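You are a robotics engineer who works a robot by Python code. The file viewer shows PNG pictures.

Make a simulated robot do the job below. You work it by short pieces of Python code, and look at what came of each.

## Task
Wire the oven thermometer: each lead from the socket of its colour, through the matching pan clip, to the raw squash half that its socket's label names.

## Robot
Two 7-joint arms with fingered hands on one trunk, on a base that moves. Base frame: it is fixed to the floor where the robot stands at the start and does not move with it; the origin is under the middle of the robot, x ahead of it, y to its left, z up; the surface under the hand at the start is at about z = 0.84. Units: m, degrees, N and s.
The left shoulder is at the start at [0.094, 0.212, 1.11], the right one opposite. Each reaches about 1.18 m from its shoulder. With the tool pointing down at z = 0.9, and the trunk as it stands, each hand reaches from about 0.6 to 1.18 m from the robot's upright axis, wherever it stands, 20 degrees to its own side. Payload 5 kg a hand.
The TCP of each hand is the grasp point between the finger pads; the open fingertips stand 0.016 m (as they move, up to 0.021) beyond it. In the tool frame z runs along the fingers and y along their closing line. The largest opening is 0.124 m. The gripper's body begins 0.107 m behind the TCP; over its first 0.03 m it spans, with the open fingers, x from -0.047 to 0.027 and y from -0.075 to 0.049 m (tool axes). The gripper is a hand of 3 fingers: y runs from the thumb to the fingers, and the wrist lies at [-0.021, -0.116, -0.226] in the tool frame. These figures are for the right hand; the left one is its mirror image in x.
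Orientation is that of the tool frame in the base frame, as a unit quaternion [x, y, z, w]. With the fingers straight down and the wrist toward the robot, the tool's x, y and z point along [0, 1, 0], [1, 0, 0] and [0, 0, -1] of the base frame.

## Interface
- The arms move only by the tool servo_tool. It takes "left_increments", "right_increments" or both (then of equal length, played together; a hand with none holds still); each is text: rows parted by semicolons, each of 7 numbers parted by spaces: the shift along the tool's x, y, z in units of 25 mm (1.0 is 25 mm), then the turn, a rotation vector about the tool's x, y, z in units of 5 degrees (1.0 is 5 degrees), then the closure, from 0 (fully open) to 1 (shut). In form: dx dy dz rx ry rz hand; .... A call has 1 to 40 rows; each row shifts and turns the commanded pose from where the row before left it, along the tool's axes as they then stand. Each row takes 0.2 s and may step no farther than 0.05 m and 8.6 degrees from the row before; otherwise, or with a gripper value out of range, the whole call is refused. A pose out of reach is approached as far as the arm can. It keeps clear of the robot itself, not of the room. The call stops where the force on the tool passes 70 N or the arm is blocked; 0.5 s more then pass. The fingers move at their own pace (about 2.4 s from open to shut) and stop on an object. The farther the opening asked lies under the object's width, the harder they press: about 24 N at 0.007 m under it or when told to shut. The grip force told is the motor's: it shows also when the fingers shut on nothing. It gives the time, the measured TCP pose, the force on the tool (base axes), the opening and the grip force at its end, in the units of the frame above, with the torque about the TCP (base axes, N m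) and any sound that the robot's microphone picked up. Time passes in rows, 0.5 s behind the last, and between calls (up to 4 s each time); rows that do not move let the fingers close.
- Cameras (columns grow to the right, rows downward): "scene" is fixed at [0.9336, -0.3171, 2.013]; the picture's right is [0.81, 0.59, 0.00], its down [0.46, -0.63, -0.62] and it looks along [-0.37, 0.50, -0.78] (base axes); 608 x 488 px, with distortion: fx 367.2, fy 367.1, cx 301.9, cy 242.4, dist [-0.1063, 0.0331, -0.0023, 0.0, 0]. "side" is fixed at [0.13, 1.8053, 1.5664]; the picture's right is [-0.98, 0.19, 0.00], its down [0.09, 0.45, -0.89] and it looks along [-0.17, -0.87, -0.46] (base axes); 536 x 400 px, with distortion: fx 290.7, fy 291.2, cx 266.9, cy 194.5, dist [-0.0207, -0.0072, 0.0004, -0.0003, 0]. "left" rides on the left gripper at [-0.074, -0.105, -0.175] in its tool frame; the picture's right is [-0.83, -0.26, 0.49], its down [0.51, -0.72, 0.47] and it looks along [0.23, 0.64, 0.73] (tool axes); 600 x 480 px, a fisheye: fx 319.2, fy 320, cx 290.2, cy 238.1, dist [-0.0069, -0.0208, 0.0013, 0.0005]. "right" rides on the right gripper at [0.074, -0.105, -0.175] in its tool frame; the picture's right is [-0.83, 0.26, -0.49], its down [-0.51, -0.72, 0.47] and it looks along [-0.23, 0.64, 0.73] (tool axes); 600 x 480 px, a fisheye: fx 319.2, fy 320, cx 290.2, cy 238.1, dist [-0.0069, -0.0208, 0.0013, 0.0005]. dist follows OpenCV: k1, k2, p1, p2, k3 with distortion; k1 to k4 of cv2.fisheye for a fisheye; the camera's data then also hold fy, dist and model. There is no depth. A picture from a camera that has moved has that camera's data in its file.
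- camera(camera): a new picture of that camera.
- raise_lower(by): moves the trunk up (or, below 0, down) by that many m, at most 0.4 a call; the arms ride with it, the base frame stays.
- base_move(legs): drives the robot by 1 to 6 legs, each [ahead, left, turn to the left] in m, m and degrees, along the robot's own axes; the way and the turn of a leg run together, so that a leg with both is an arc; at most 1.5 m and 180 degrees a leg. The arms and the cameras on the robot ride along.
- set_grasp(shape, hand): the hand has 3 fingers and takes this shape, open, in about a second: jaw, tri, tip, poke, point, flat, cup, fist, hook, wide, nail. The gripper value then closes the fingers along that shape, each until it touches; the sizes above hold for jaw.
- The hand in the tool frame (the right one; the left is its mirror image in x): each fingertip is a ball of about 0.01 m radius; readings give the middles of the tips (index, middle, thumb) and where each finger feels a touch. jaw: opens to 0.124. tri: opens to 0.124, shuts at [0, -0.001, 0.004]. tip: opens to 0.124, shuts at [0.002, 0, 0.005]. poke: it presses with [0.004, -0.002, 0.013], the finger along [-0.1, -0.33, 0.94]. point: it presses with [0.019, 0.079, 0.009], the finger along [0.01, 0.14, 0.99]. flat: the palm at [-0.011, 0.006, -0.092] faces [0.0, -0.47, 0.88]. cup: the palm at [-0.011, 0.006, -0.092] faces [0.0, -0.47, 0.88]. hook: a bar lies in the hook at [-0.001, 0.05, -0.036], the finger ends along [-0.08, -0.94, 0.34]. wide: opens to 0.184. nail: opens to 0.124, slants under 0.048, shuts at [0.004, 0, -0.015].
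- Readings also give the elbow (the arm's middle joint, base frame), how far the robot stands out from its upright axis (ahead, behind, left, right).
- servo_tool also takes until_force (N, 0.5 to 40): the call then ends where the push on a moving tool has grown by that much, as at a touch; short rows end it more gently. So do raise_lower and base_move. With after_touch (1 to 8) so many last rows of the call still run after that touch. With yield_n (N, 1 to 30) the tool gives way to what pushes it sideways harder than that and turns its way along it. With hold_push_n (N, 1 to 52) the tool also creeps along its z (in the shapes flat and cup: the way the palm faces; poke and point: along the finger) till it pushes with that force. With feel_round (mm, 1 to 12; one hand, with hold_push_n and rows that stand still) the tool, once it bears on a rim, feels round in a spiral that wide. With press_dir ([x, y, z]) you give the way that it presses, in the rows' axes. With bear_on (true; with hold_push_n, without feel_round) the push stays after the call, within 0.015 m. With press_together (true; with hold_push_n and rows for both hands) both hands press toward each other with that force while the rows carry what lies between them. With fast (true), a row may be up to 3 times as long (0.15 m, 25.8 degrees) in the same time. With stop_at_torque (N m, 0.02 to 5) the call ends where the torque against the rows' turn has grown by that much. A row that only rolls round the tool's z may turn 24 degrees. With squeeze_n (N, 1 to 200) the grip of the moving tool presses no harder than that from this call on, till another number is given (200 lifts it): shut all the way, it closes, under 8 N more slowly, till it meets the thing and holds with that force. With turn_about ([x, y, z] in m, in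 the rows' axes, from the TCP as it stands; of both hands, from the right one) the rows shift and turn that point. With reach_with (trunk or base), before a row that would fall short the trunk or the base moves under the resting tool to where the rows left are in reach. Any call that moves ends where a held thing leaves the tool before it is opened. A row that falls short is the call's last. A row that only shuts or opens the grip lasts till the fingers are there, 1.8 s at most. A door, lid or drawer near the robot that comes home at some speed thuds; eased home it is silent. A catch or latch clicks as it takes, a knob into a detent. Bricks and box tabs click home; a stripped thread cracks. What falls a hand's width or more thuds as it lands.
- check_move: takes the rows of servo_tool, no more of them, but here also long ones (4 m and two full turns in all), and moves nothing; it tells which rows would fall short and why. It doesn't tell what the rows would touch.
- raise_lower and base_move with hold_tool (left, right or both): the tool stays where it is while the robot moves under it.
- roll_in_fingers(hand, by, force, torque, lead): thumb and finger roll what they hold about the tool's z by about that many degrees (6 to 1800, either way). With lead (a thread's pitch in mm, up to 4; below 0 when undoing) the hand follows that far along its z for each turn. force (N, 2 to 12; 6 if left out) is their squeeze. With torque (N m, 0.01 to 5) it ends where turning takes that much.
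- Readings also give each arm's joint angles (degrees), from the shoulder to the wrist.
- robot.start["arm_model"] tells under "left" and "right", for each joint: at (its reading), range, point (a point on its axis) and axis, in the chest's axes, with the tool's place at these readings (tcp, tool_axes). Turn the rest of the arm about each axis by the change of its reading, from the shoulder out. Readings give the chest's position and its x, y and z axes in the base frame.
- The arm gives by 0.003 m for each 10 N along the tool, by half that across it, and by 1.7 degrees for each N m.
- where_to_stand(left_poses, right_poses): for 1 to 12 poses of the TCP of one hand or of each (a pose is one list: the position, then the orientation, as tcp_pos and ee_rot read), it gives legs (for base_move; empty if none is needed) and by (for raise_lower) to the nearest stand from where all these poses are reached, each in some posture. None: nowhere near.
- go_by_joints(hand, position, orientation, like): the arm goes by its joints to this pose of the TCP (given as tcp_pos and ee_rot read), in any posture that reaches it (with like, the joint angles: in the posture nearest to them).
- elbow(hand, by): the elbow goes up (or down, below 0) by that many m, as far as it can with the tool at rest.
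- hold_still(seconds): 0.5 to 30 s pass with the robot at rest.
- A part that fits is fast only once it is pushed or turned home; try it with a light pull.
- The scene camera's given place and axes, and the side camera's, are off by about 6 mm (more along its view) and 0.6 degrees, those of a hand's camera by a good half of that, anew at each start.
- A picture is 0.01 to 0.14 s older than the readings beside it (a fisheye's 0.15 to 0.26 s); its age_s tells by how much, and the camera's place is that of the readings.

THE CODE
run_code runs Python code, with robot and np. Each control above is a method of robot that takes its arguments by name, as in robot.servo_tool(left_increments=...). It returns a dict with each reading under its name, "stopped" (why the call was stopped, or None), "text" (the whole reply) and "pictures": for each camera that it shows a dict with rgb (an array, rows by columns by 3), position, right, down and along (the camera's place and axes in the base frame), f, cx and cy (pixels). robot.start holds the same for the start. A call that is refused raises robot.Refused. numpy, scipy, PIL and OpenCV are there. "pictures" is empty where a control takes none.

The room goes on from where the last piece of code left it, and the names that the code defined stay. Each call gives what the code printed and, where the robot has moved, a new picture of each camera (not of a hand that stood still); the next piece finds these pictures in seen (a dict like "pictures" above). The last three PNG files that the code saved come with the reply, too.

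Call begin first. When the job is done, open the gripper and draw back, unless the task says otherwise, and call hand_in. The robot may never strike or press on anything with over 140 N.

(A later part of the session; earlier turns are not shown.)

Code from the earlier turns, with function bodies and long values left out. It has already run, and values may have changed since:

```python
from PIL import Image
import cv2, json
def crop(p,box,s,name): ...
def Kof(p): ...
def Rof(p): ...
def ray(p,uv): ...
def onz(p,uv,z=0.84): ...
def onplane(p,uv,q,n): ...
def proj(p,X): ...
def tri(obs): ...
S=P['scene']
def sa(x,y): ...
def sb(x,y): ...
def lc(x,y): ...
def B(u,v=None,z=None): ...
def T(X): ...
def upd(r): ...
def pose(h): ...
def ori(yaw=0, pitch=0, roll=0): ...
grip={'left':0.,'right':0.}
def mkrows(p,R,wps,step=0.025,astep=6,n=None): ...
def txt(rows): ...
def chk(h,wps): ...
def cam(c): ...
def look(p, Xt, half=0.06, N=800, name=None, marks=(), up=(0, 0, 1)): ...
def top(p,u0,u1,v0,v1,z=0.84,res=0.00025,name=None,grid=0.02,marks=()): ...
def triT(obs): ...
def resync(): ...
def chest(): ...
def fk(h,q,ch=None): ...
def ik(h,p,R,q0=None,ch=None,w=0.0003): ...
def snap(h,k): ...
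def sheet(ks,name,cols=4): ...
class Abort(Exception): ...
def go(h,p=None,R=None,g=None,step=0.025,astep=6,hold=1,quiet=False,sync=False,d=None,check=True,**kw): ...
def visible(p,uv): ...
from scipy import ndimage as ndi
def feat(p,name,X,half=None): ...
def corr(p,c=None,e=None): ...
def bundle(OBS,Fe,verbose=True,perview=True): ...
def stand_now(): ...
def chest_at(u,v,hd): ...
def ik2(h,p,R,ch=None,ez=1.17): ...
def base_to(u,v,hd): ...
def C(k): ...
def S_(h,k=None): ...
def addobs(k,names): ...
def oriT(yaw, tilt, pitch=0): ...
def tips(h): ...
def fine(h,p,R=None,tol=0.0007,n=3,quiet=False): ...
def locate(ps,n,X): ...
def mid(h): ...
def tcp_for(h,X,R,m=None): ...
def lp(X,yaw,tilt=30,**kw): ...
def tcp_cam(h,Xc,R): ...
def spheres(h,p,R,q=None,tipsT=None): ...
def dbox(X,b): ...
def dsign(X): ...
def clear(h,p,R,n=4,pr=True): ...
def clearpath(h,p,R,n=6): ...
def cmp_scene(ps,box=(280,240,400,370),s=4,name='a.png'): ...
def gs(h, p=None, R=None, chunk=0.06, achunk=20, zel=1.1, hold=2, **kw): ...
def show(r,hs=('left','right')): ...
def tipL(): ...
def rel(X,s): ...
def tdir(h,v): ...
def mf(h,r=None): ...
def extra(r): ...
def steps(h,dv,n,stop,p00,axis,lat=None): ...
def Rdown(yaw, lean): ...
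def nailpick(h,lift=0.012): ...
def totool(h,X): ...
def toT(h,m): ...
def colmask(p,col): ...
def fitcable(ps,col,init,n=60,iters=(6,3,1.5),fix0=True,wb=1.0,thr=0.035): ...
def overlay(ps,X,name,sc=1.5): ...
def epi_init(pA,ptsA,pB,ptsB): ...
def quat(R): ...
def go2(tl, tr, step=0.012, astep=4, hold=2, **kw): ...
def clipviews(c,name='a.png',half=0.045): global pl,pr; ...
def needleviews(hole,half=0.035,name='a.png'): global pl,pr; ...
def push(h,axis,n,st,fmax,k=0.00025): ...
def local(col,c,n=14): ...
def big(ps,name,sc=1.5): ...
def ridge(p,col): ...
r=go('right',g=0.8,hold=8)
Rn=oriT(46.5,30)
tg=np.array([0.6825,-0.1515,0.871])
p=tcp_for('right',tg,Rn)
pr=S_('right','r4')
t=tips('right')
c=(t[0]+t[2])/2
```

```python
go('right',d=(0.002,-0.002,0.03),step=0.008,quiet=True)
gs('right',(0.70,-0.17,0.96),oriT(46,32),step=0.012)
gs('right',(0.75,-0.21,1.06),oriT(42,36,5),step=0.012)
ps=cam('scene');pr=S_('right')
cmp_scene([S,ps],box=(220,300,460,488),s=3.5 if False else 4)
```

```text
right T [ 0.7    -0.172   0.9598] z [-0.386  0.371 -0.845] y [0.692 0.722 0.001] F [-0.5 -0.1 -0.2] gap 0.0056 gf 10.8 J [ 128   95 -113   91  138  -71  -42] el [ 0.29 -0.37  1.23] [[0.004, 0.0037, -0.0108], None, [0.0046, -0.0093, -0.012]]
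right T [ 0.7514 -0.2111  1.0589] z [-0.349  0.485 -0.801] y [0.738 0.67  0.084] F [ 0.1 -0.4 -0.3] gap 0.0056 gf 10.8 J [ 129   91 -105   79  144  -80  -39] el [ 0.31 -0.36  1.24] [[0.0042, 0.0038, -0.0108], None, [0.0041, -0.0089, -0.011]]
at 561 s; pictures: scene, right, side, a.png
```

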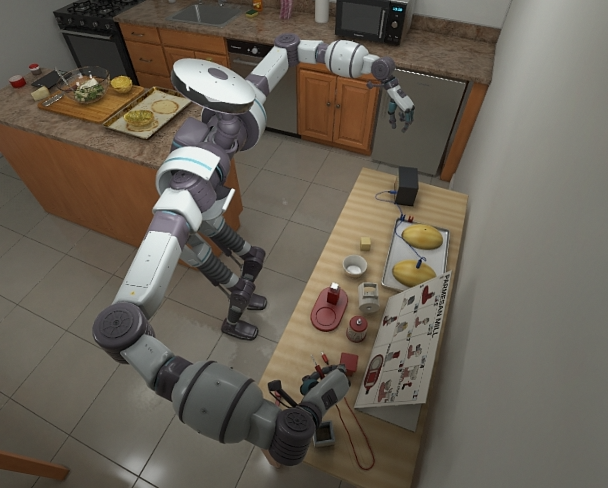

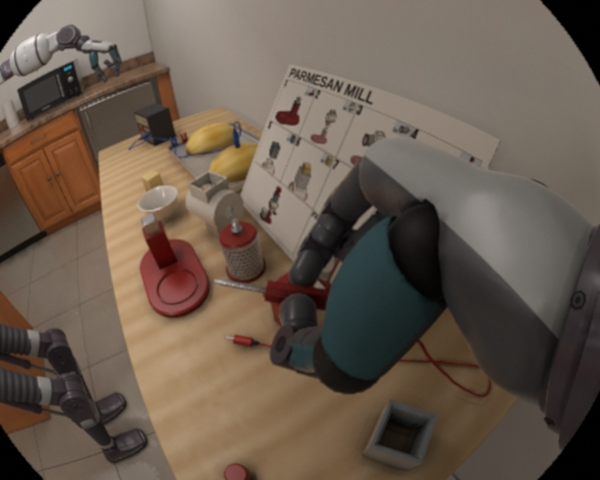

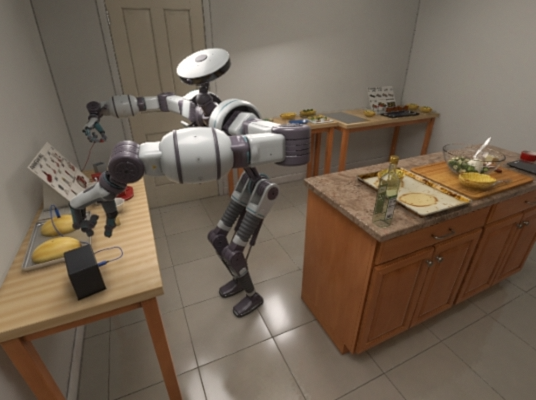

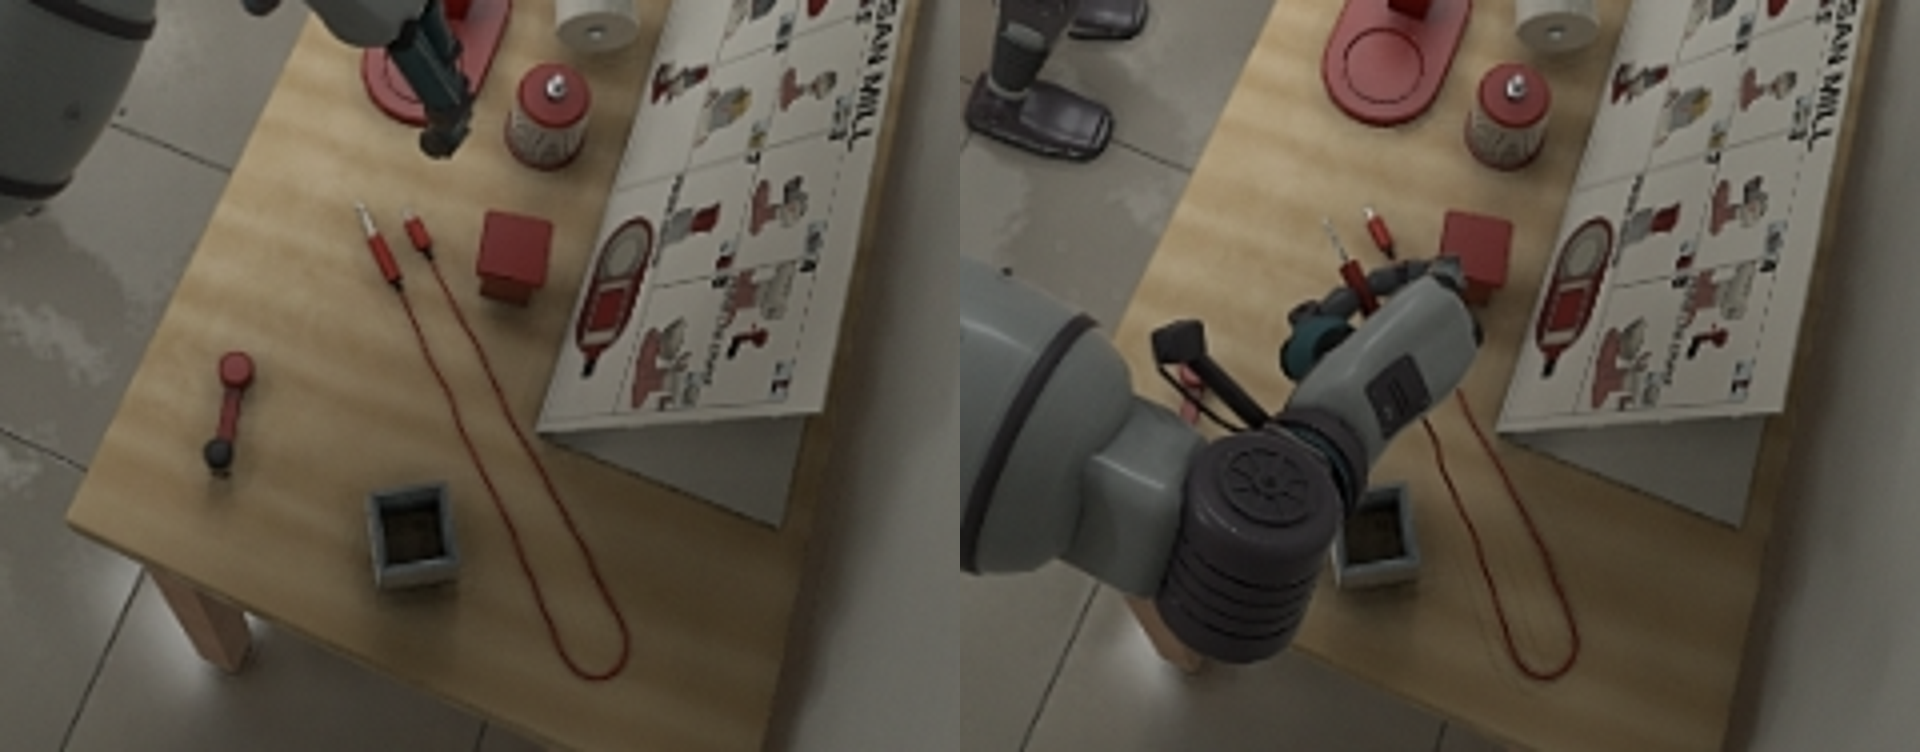

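```python
gs('right',(0.78,-0.22,1.20),oriT(38,36,20),step=0.015)
p1=cam('scene');s1=cam('side')
gs('right',(0.77,-0.19,1.35),oriT(35,36,35),step=0.015)
p2=cam('scene');s2=cam('side')
cmp_scene([p1,p2],box=(220,300,460,488),s=4)
cmp_scene([s1,s2],box=(20,40,200,260),s=4,name='b.png')
```

```text
right T [ 0.7786 -0.2222  1.1987] z [-0.146  0.637 -0.757] y [0.741 0.578 0.343] F [-0.3 -0.2  0.1] gap 0.0054 gf 10.9 J [132  92 -95  76 151 -80 -38] el [ 0.31 -0.37  1.25] [[0.0039, 0.0043, -0.0121], None, [0.0038, -0.0079, -0.0119]]
right T [ 0.7711 -0.1933  1.3487] z [ 0.042  0.748 -0.663] y [0.675 0.468 0.57 ] F [ 0.4  0.1 -0.1] gap 0.0048 gf 10.3 J [135  94 -84  81 155 -73 -32] el [ 0.3  -0.37  1.25] [[0.0044, 0.0034, -0.0123], None, [0.0026, -0.0078, -0.0122]]
at 570 s; pictures: scene, right, side, a.png, b.png
```

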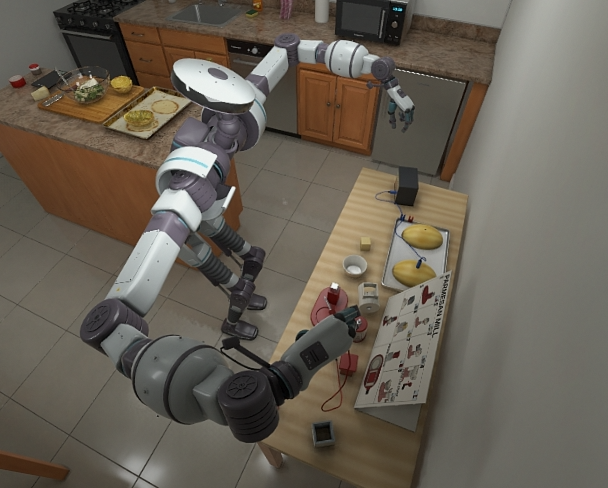

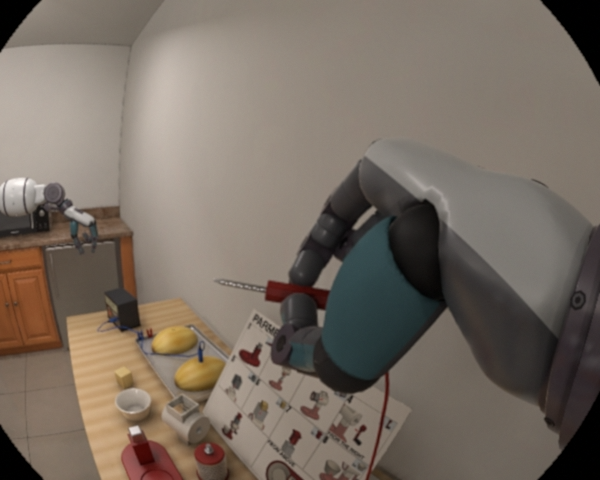

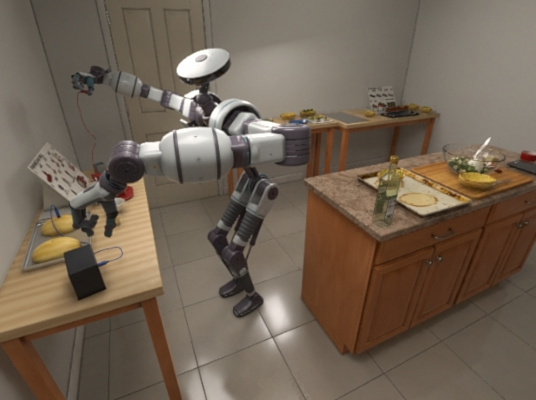

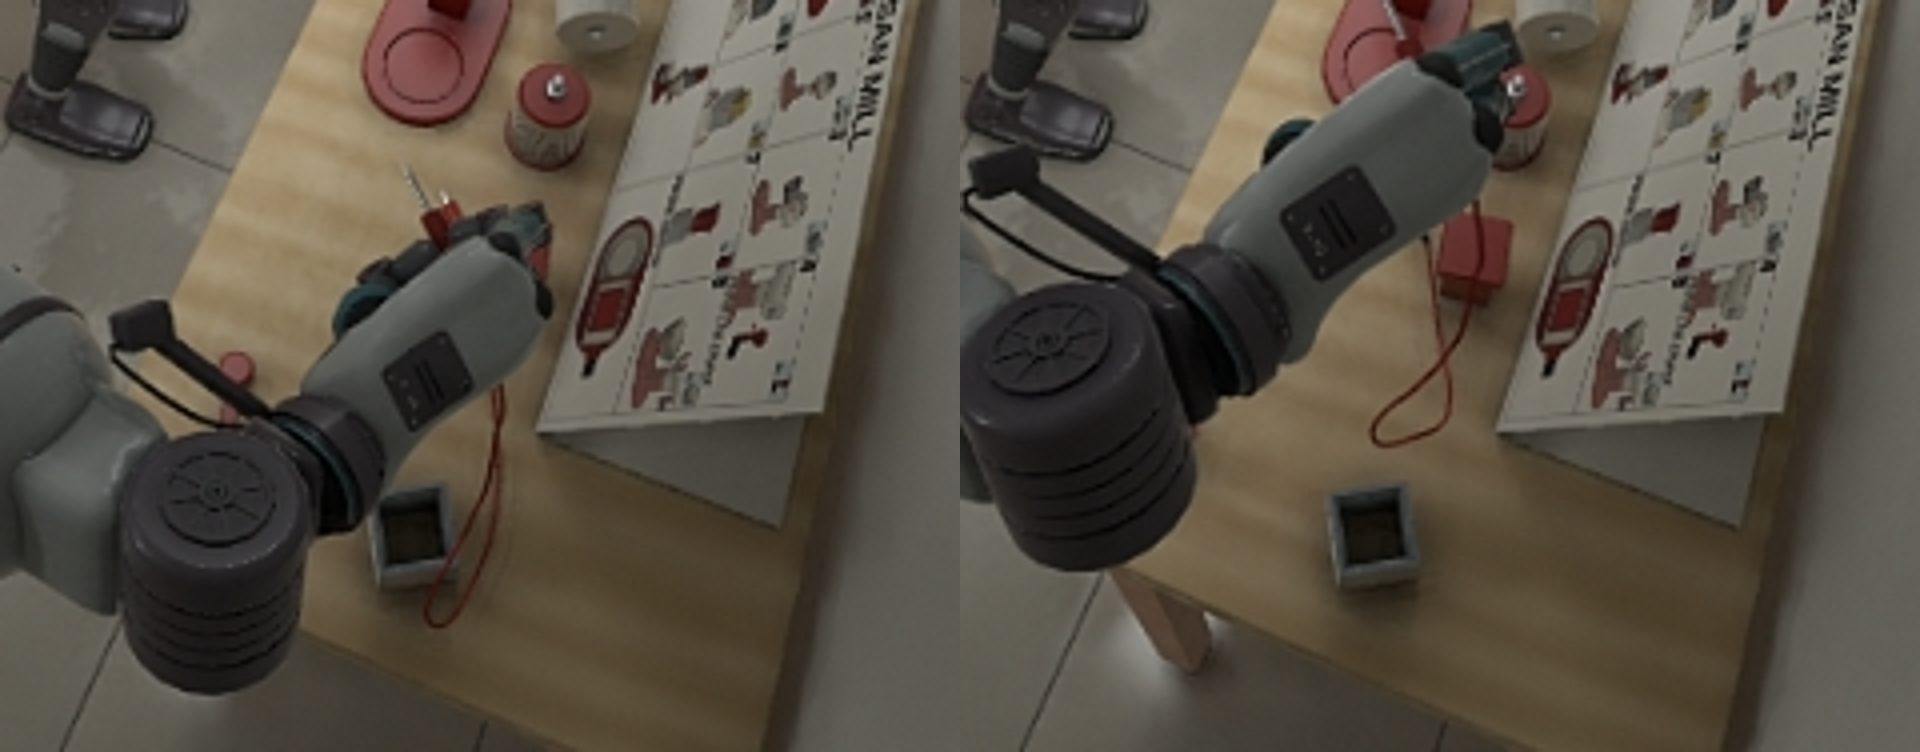

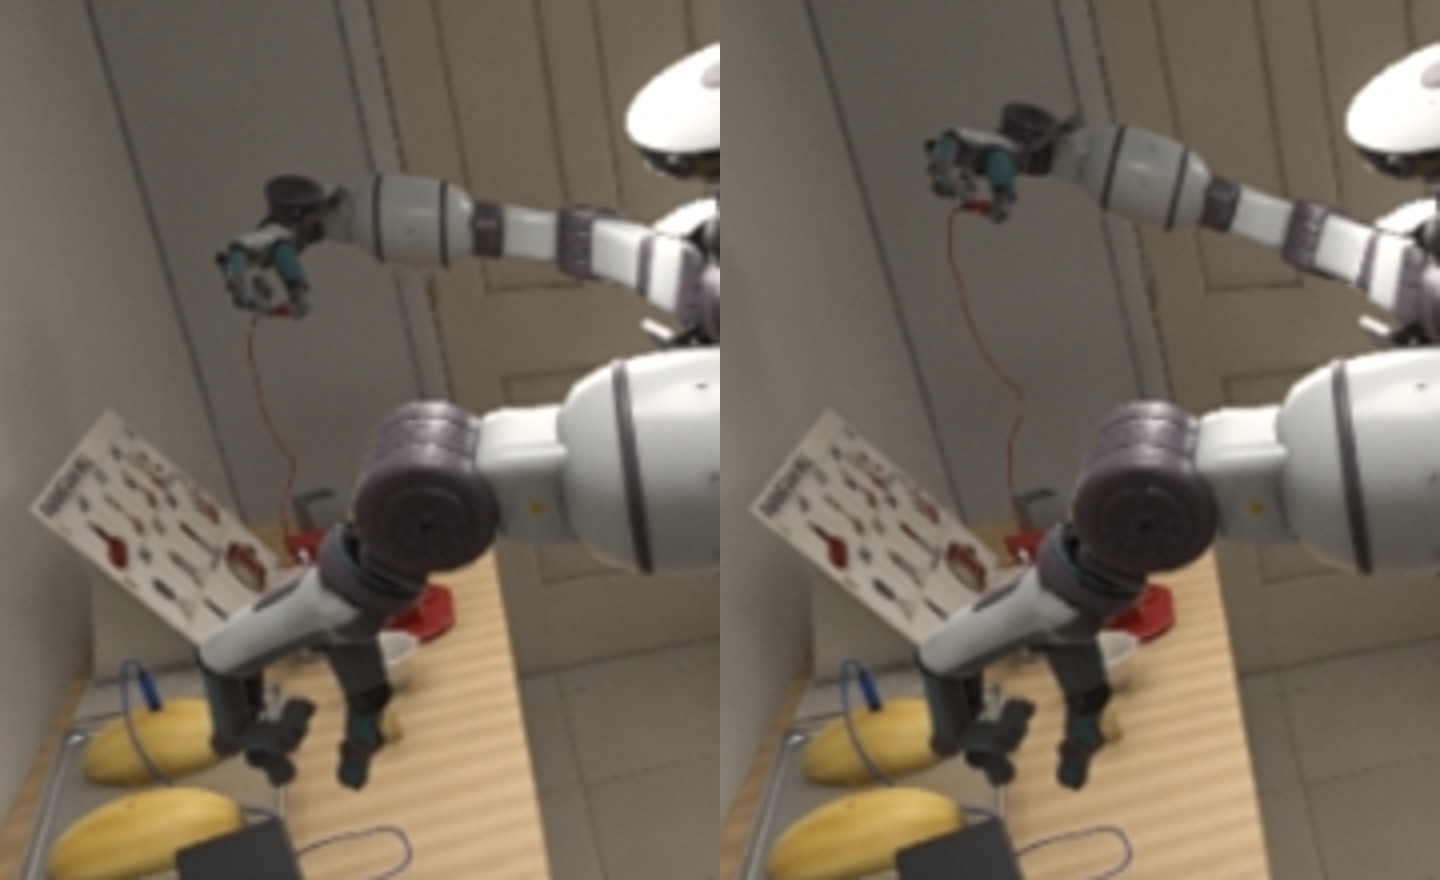

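```python
gs('right',(0.71,-0.12,1.47),oriT(35,36,45),step=0.012)
p1=cam('scene');s1=cam('side')
gs('right',(0.68,-0.09,1.58),oriT(35,36,52),step=0.010)
p2=cam('scene');s2=cam('side')
cmp_scene([p1,p2],box=(220,230,460,440),s=4)
cmp_scene([s1,s2],box=(20,0,200,240),s=4,name='b.png')
```

```text
right T [ 0.7119 -0.1216  1.4698] z [ 0.127  0.812 -0.569] y [0.58  0.405 0.707] F [-0.1  0.5  0.5] gap 0.0047 gf 11.0 J [138  96 -74  93 156 -64 -23] el [ 0.28 -0.37  1.24] [[0.004, 0.005, -0.0118], None, [0.0033, -0.0082, -0.0123]]
right T [ 0.6807 -0.093   1.5802] z [ 0.176  0.851 -0.494] y [0.508 0.351 0.786] F [-0.5 -0.2  0.1] gap 0.0047 gf 11.0 J [140  91 -65  93 154 -61 -14] el [ 0.31 -0.37  1.26] [[0.0044, 0.0033, -0.0116], None, [0.003, -0.0082, -0.0124]]
at 579 s; pictures: scene, right, side, a.png, b.png
```

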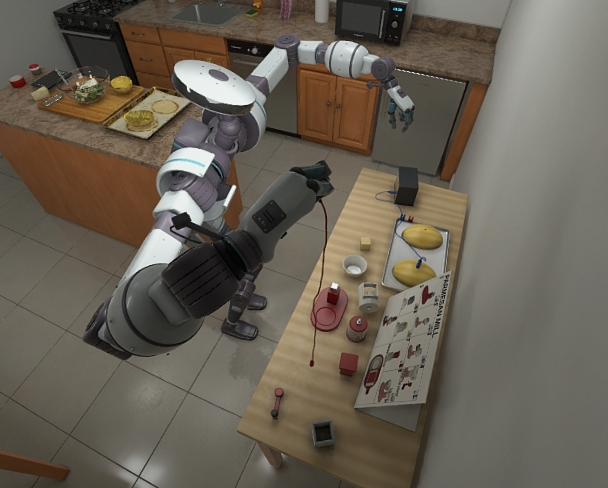

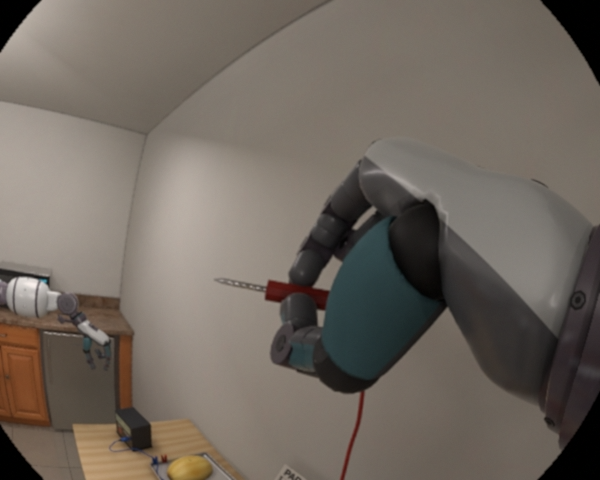

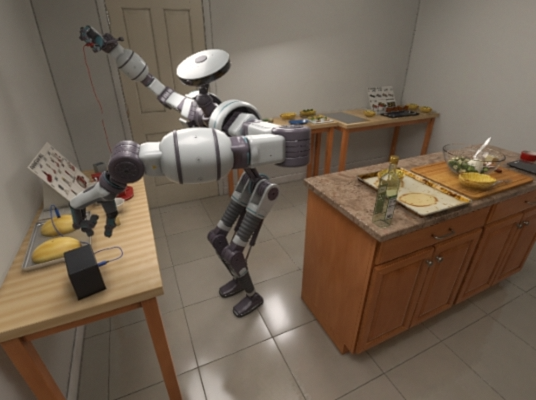

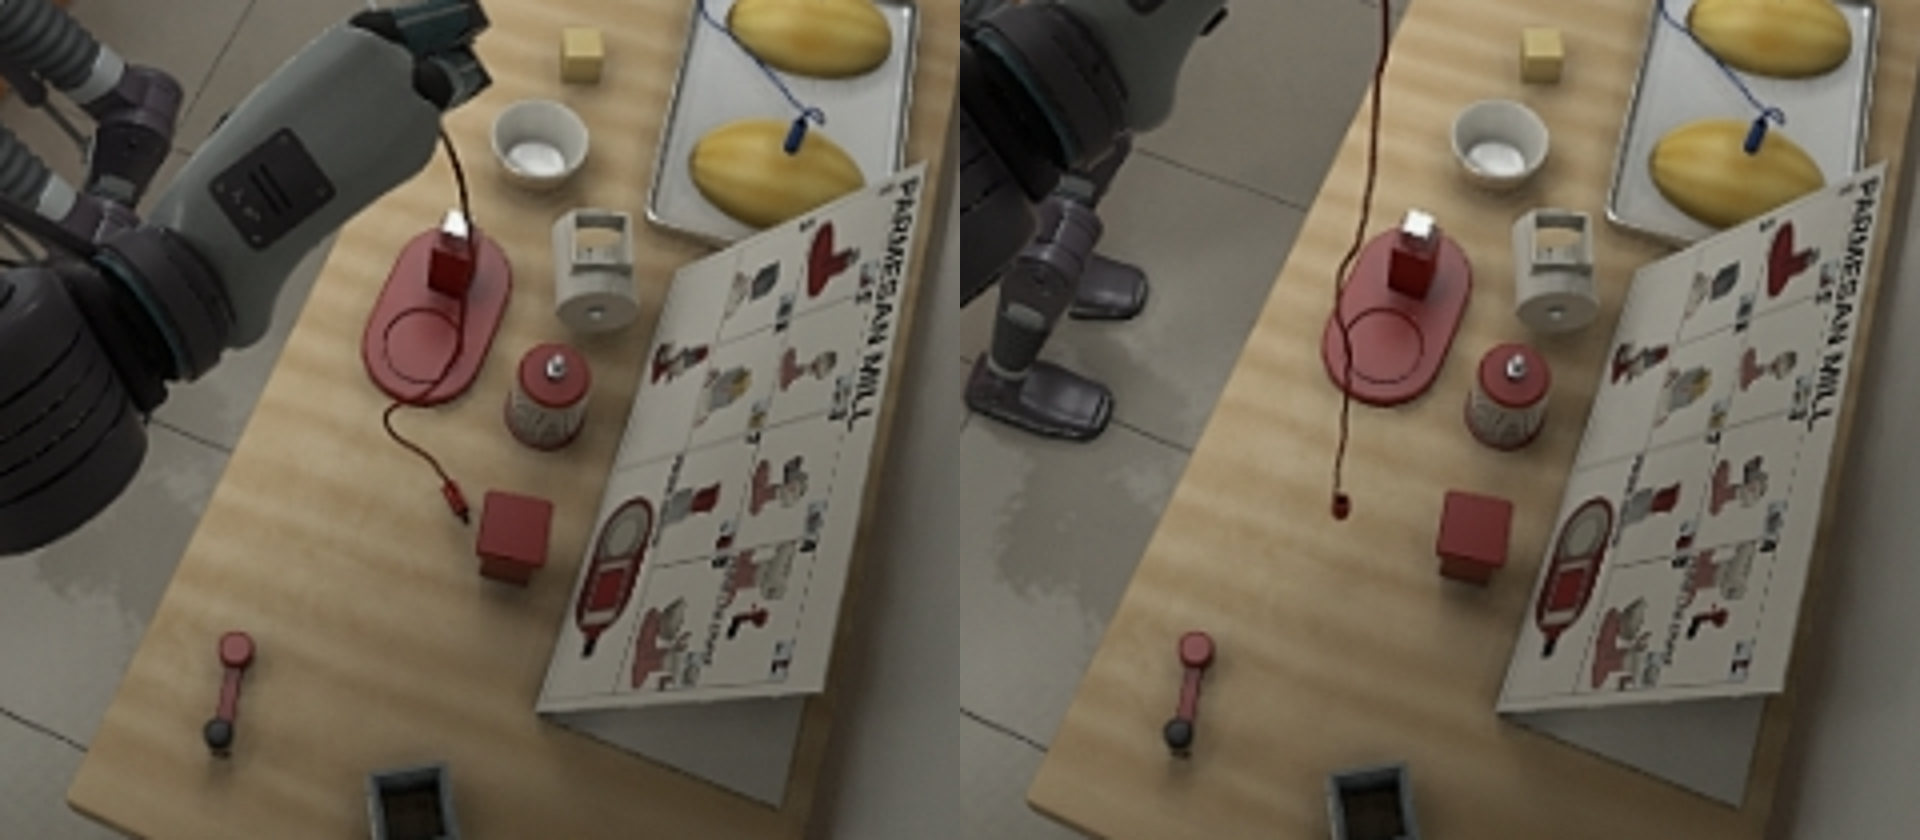

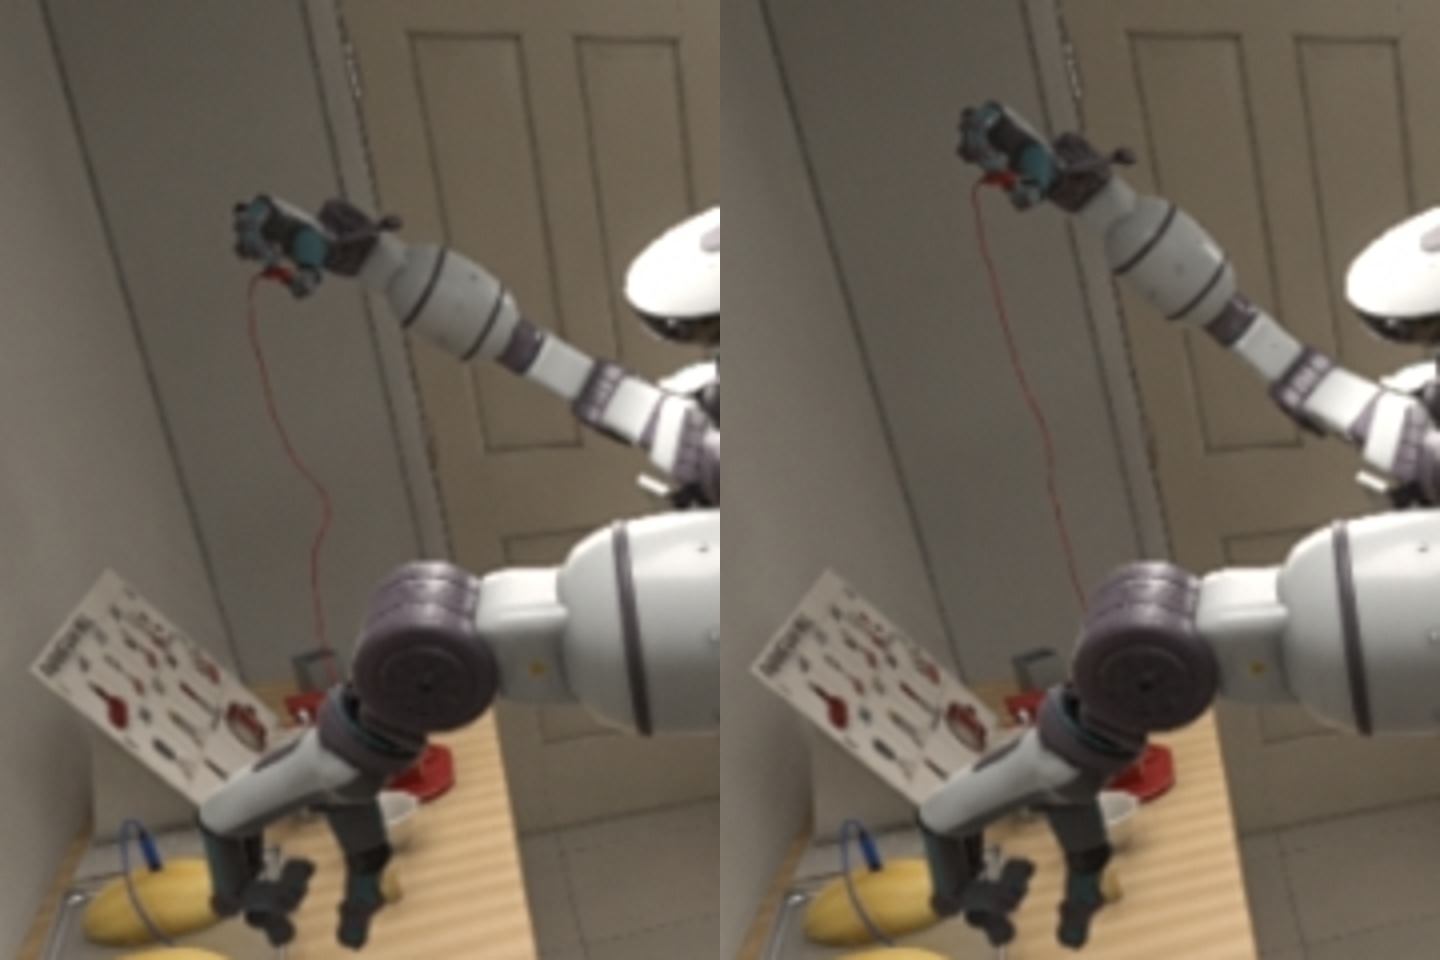

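```python
for z in (0.86,0.88,0.90): print(T(onz(p2,(311.3,365),z)))
print(T(pose('right')[0]))
wps=[((0.63,-0.07,1.69),oriT(35,36,56)),((0.62,0.25,1.69),oriT(45,36,56)),((0.63,0.60,1.69),oriT(55,36,56))]
for p,R in wps: clear('right',np.array(p),R)
chk('right',wps)
for yaw,t in [(0,-55),(-20,-55),(20,-55)]:
    clear('left',np.array((0.66,0.58,0.99)),oriT(yaw,t))
chk('left',[((0.66,0.75,1.08),oriT(0,-55)),((0.66,0.58,0.99),oriT(0,-55)),((0.66,0.68,0.99),oriT(-40,-10)),((0.66,0.78,0.93),oriT(-78,35)),((0.735,0.796,0.875),oriT(-78,35))]);
```

```text
[ 0.7011 -0.131   0.86  ]
[ 0.7034 -0.1379  0.88  ]
[ 0.7057 -0.1448  0.9   ]
[ 0.6807 -0.093   1.5802]
right [ 0.63 -0.07  1.69] J [150  84 -60  90 145 -62  -1] ik 0.000 [('wall', 0.422, 'hand3'), ('crank', 0.427, 'elbow'), ('table', 0.431, 'elbow'), ('hopper', 0.506, 'elbow')]
right [0.62 0.25 1.69] J [153  67 -70 109 135 -34  15] ik 0.000 [('wall', 0.426, 'hand6'), ('crank', 0.455, 'elbow'), ('table', 0.475, 'elbow'), ('hopper', 0.5, 'elbow')]
right [0.63 0.6  1.69] J [154  31 -80  96 117 -15  29] ik 0.000 [('wall', 0.38, 'fore1'), ('other', 0.454, 'hand1'), ('post', 0.506, 'elbow'), ('sign', 0.511, 'elbow')]
every row is in reach
right fingertips at the last pose, as now bent (base frame): [[0.476, 0.727, 1.703], [0.508, 0.675, 1.712], [0.474, 0.711, 1.681]]
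left [0.66 0.58 0.99] J [-43 105  48 123 139 -11   6] ik 0.000 [('therm', 0.098, 'hand6'), ('table', 0.136, 'hand0'), ('clips', 0.143, 'hand3'), ('pan', 0.155, 'hand3')]
left [0.66 0.58 0.99] J [-51 110  59 111 158 -34 -20] ik 0.000 [('therm', 0.094, 'hand6'), ('table', 0.136, 'hand0'), ('clips', 0.136, 'hand3'), ('pan', 0.148, 'hand3')]
left [0.66 0.58 0.99] J [-20 113  18 133 158  20   0] ik 0.000 [('therm', 0.11, 'hand3'), ('table', 0.136, 'hand0'), ('clips', 0.154, 'hand2'), ('pan', 0.164, 'hand0')]
every row is in reach
left fingertips at the last pose, as now bent (base frame): [[0.538, 0.925, 0.87], [0.505, 0.94, 0.929], [0.518, 0.969, 0.872]]
at 583 s; pictures: scene, side
```

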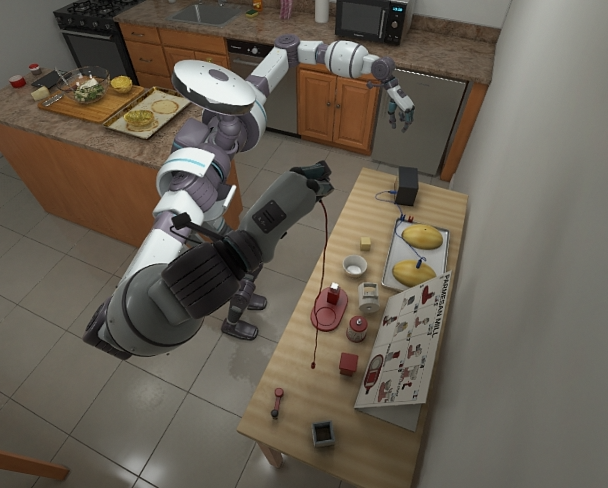

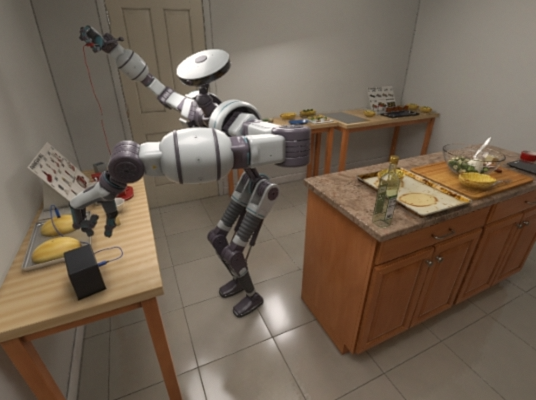

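```python
go('right',(0.66,-0.08,1.70),oriT(35,36,56),step=0.01,hold=3)
go('left',(0.66,0.78,1.10),oriT(0,-55),step=0.015,astep=4,hold=2)
pl=S_('left');ps=cam('scene');psd=cam('side')
big([pl],'a.png',2)
```

```text
right T [ 0.6618 -0.0837  1.6988] z [ 0.206  0.869 -0.451] y [0.464 0.319 0.827] F [-0.1  0.1 -0.3] gap 0.0045 gf 10.7 J [146  81 -56  84 144 -65  -3] el [ 0.37 -0.34  1.31] [[0.0032, 0.0034, -0.0109], None, [0.0029, -0.0078, -0.0121]]
left T [0.6602 0.7794 1.101 ] z [-0.003 -0.821 -0.57 ] y [ 1.    -0.002 -0.003] F [-0.1 -0.1 -0. ] gap 0.0276 gf 0.0 J [-22  94  44 105 147 -44  -1] el [0.11 1.   1.26]
at 594 s; pictures: scene, right, left, side, a.png
```

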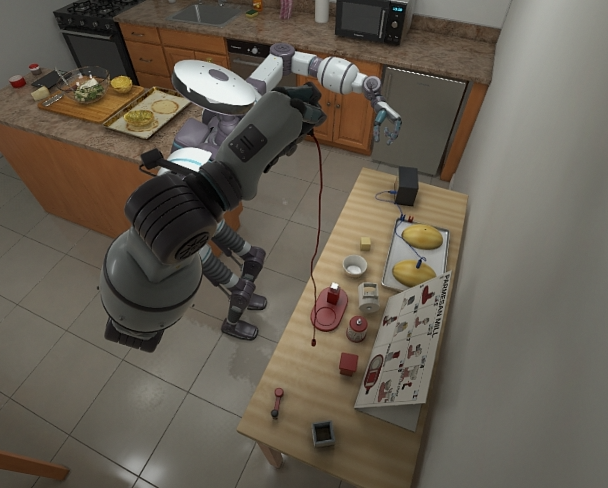

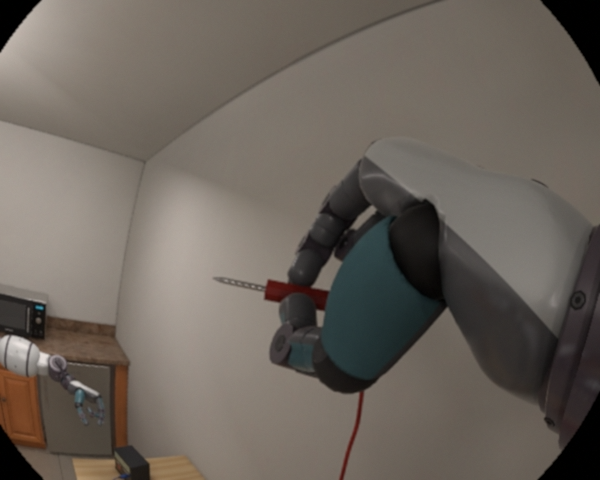

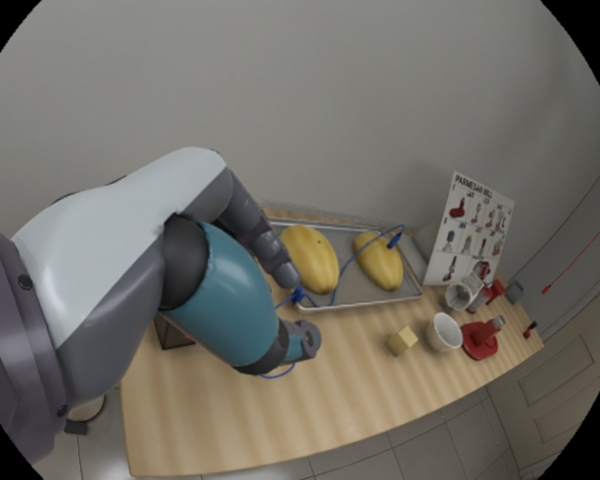

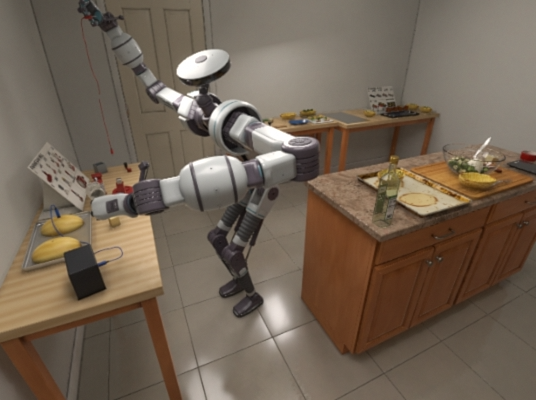

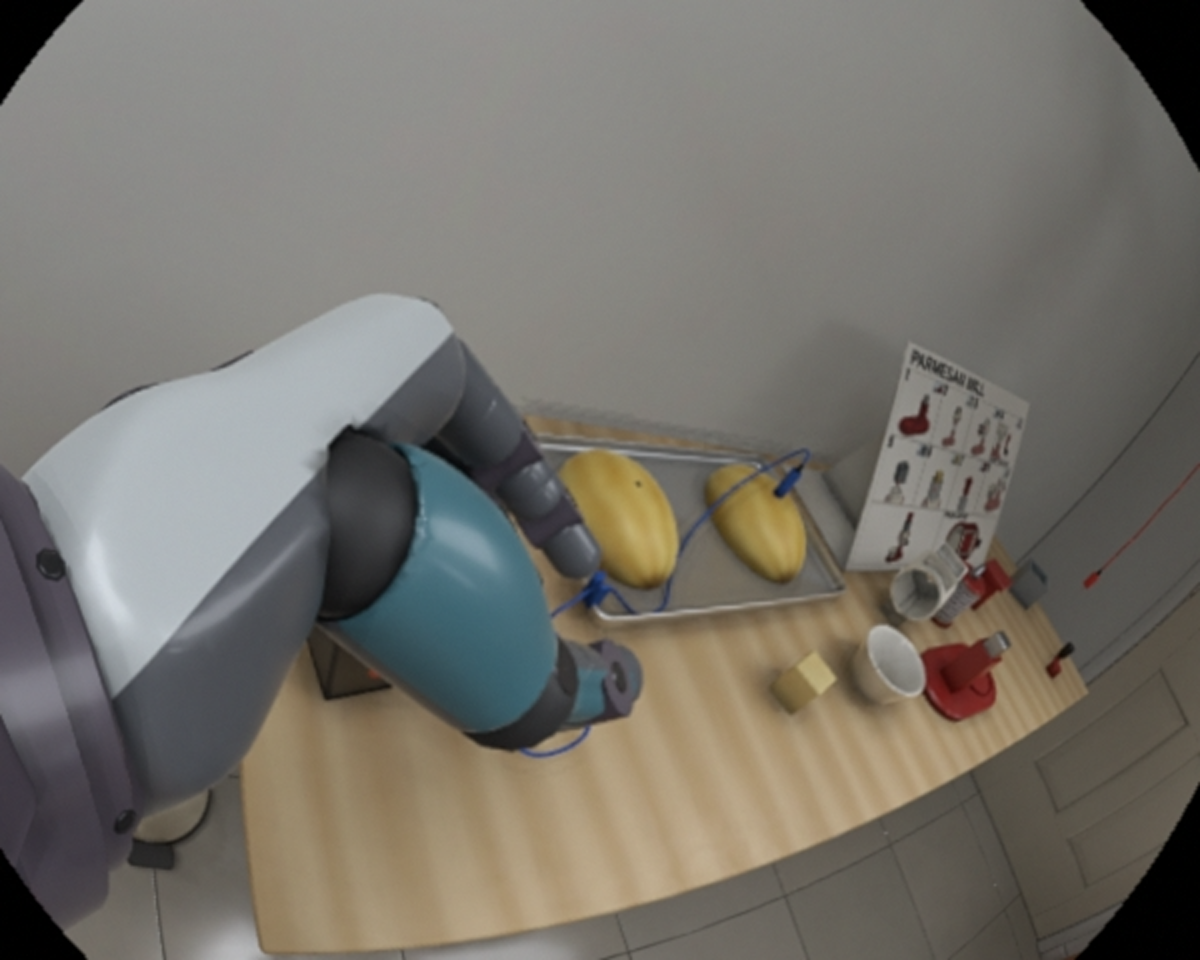

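```python
X=triT([(pl,(545.5,290)),(ps,(314,343)),(psd,(111.5,152))]);print(X)
assert X[2]>0.99
go('right',(0.62,0.25,1.70),oriT(45,36,56),step=0.015,hold=0,quiet=True)
go('right',(0.62,0.60,1.70),oriT(55,36,56),step=0.015,hold=2)
r=upd(robot.hold_still(seconds=4))
o=[]
for i in range(4):
    pl=S_('left');o.append(look(pl,np.array([0.655,0.57,1.02]),0.09,450)['vis']);robot.hold_still(seconds=0.5)
Image.fromarray(np.hstack(o)).save('a.png')
```

```text
(array([ 0.7017, -0.1231,  1.0208]), [0.007, 0.001, 0.0063])
Traceback (most recent call last):
  File "code97", line 2, in <module>
    assert X[2]>0.99
           ~^^^
IndexError: tuple index out of range
at 594 s; pictures: none, as the robot has not moved
```

```python
go('right',(0.62,0.25,1.70),oriT(45,36,56),step=0.015,hold=0,quiet=True)
go('right',(0.62,0.60,1.70),oriT(55,36,56),step=0.015,hold=2)
r=upd(robot.hold_still(seconds=4))
o=[]
for i in range(4):
    pl=S_('left');o.append(look(pl,np.array([0.665,0.57,1.02]),0.09,450)['vis']);robot.hold_still(seconds=0.5)
Image.fromarray(np.hstack(o)).save('a.png')
```

```text
right T [0.6233 0.5972 1.7008] z [-0.097  0.887 -0.452] y [0.324 0.458 0.828] F [-0.2  0.4 -0.5] gap 0.0048 gf 11.1 J [155  31 -80  97 116 -15  31] el [ 0.57 -0.05  1.51] [[0.0029, 0.0035, -0.008], None, [0.0028, -0.0088, -0.013]]
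at 612 s; pictures: scene, right, side, a.png
```

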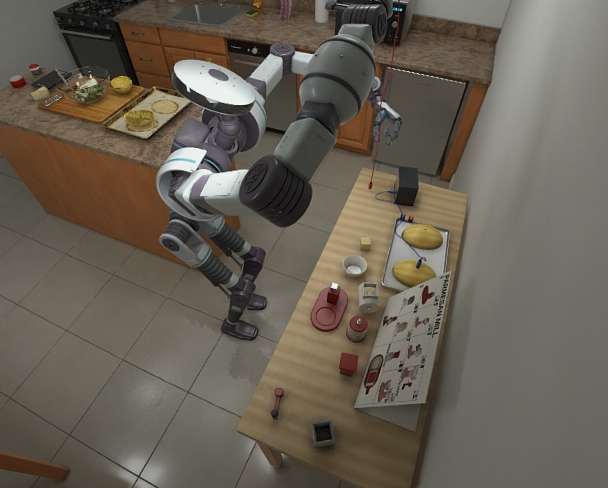

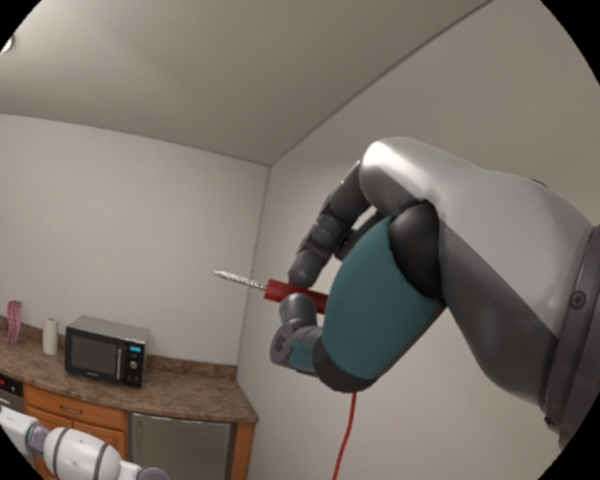

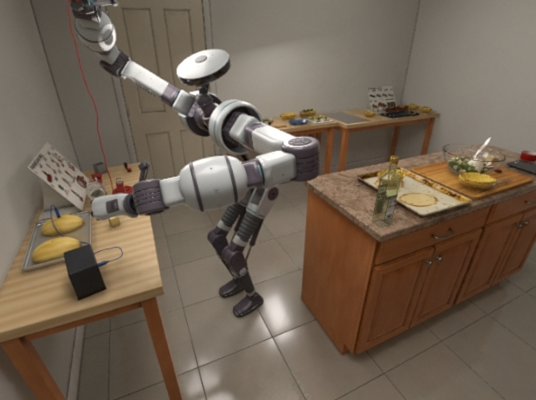

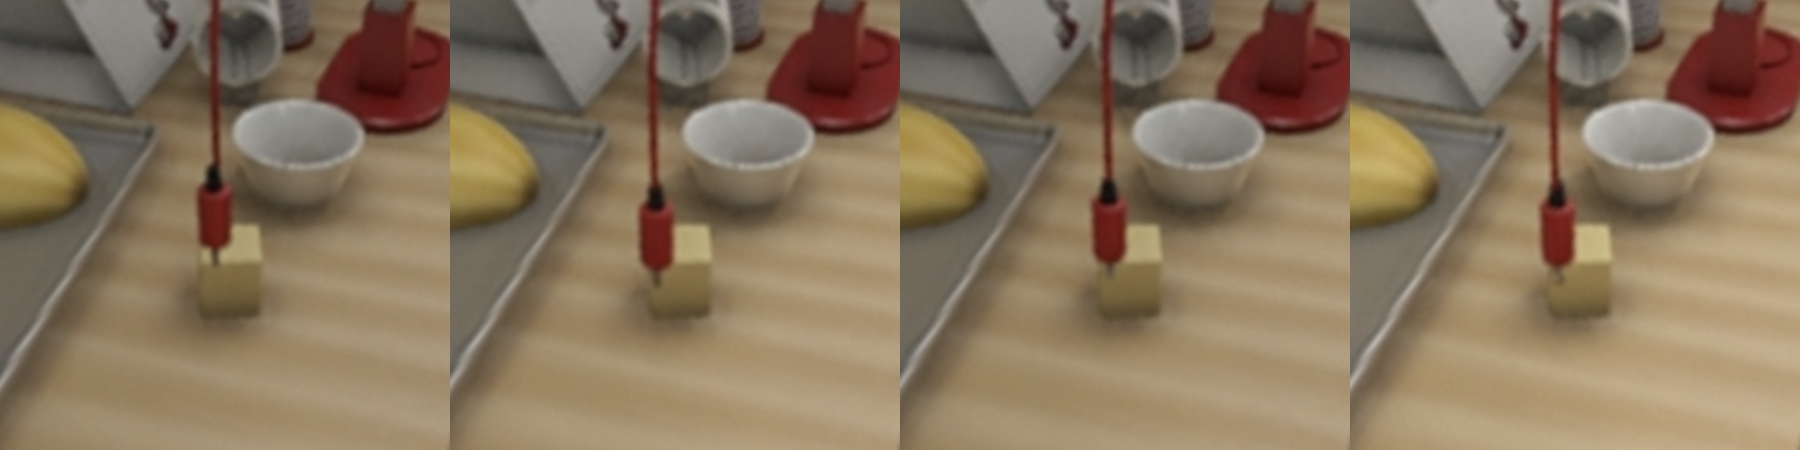

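```python
go('right',d=(0,0,-0.12),step=0.012,hold=2)
go('left',(0.665,0.70,1.0),oriT(0,-55),step=0.015,hold=2)
def plugc(p,X,half=0.05):
    q=look(p,X,half,300);im=q['rgb'].astype(float)
    d=im[...,0]-1.9*im[...,1];m=ndi.gaussian_filter(d,1)>5
    k=max(3,int(0.008/(2*half/300)));m=cv2.morphologyEx(m.astype(np.uint8),cv2.MORPH_OPEN,cv2.getStructuringElement(cv2.MORPH_ELLIPSE,(k,k)))
    lab,n=ndi.label(m)
    if n==0: return None,q['rgb']
    cs=ndi.center_of_mass(m,lab,range(1,n+1));i=np.argmin([np.hypot(c[0]-150,c[1]-150) for c in cs]);cy,cx=cs[i]
    vis=q['rgb'].copy();cv2.drawContours(vis,cv2.findContours((lab==i+1).astype(np.uint8),cv2.RETR_EXTERNAL,cv2.CHAIN_APPROX_NONE)[0],-1,(0,255,0),1)
    o,dv=ray(q,(cx,cy));return proj(p,o+dv*0.3),vis
Xp=np.array([0.67,0.57,0.90]);pl=S_('left');ps=cam('scene')
a,va=plugc(pl,Xp);b,vb=plugc(ps,Xp);print(a,b)
Image.fromarray(np.hstack([va,vb])).resize((1200,600)).save('a.png')
if a is not None and b is not None: print(triT([(pl,a),(ps,b)]))
```

```text
right T [0.6227 0.5951 1.5813] z [-0.107  0.887 -0.45 ] y [0.319 0.459 0.829] F [ 0.4 -0.2 -0.6] gap 0.0043 gf 10.7 J [161  36 -99 109 112   3  36] el [ 0.55 -0.09  1.52] [[0.0022, 0.004, -0.0078], None, [0.0022, -0.0085, -0.0109]]
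left T [0.6659 0.6996 0.999 ] z [-0.005 -0.82  -0.572] y [ 1.    -0.004 -0.003] F [-0.1 -0.  -0.4] gap 0.0276 gf 0.1 J [-34 100  41 111 157 -27 -14] el [0.15 1.   1.27] 
[350.5018 348.288 ] [365.9586 206.1554]
(array([0.6685, 0.5762, 0.9015]), [0.0003, 0.0003])
at 617 s; pictures: scene, right, left, side, a.png
```

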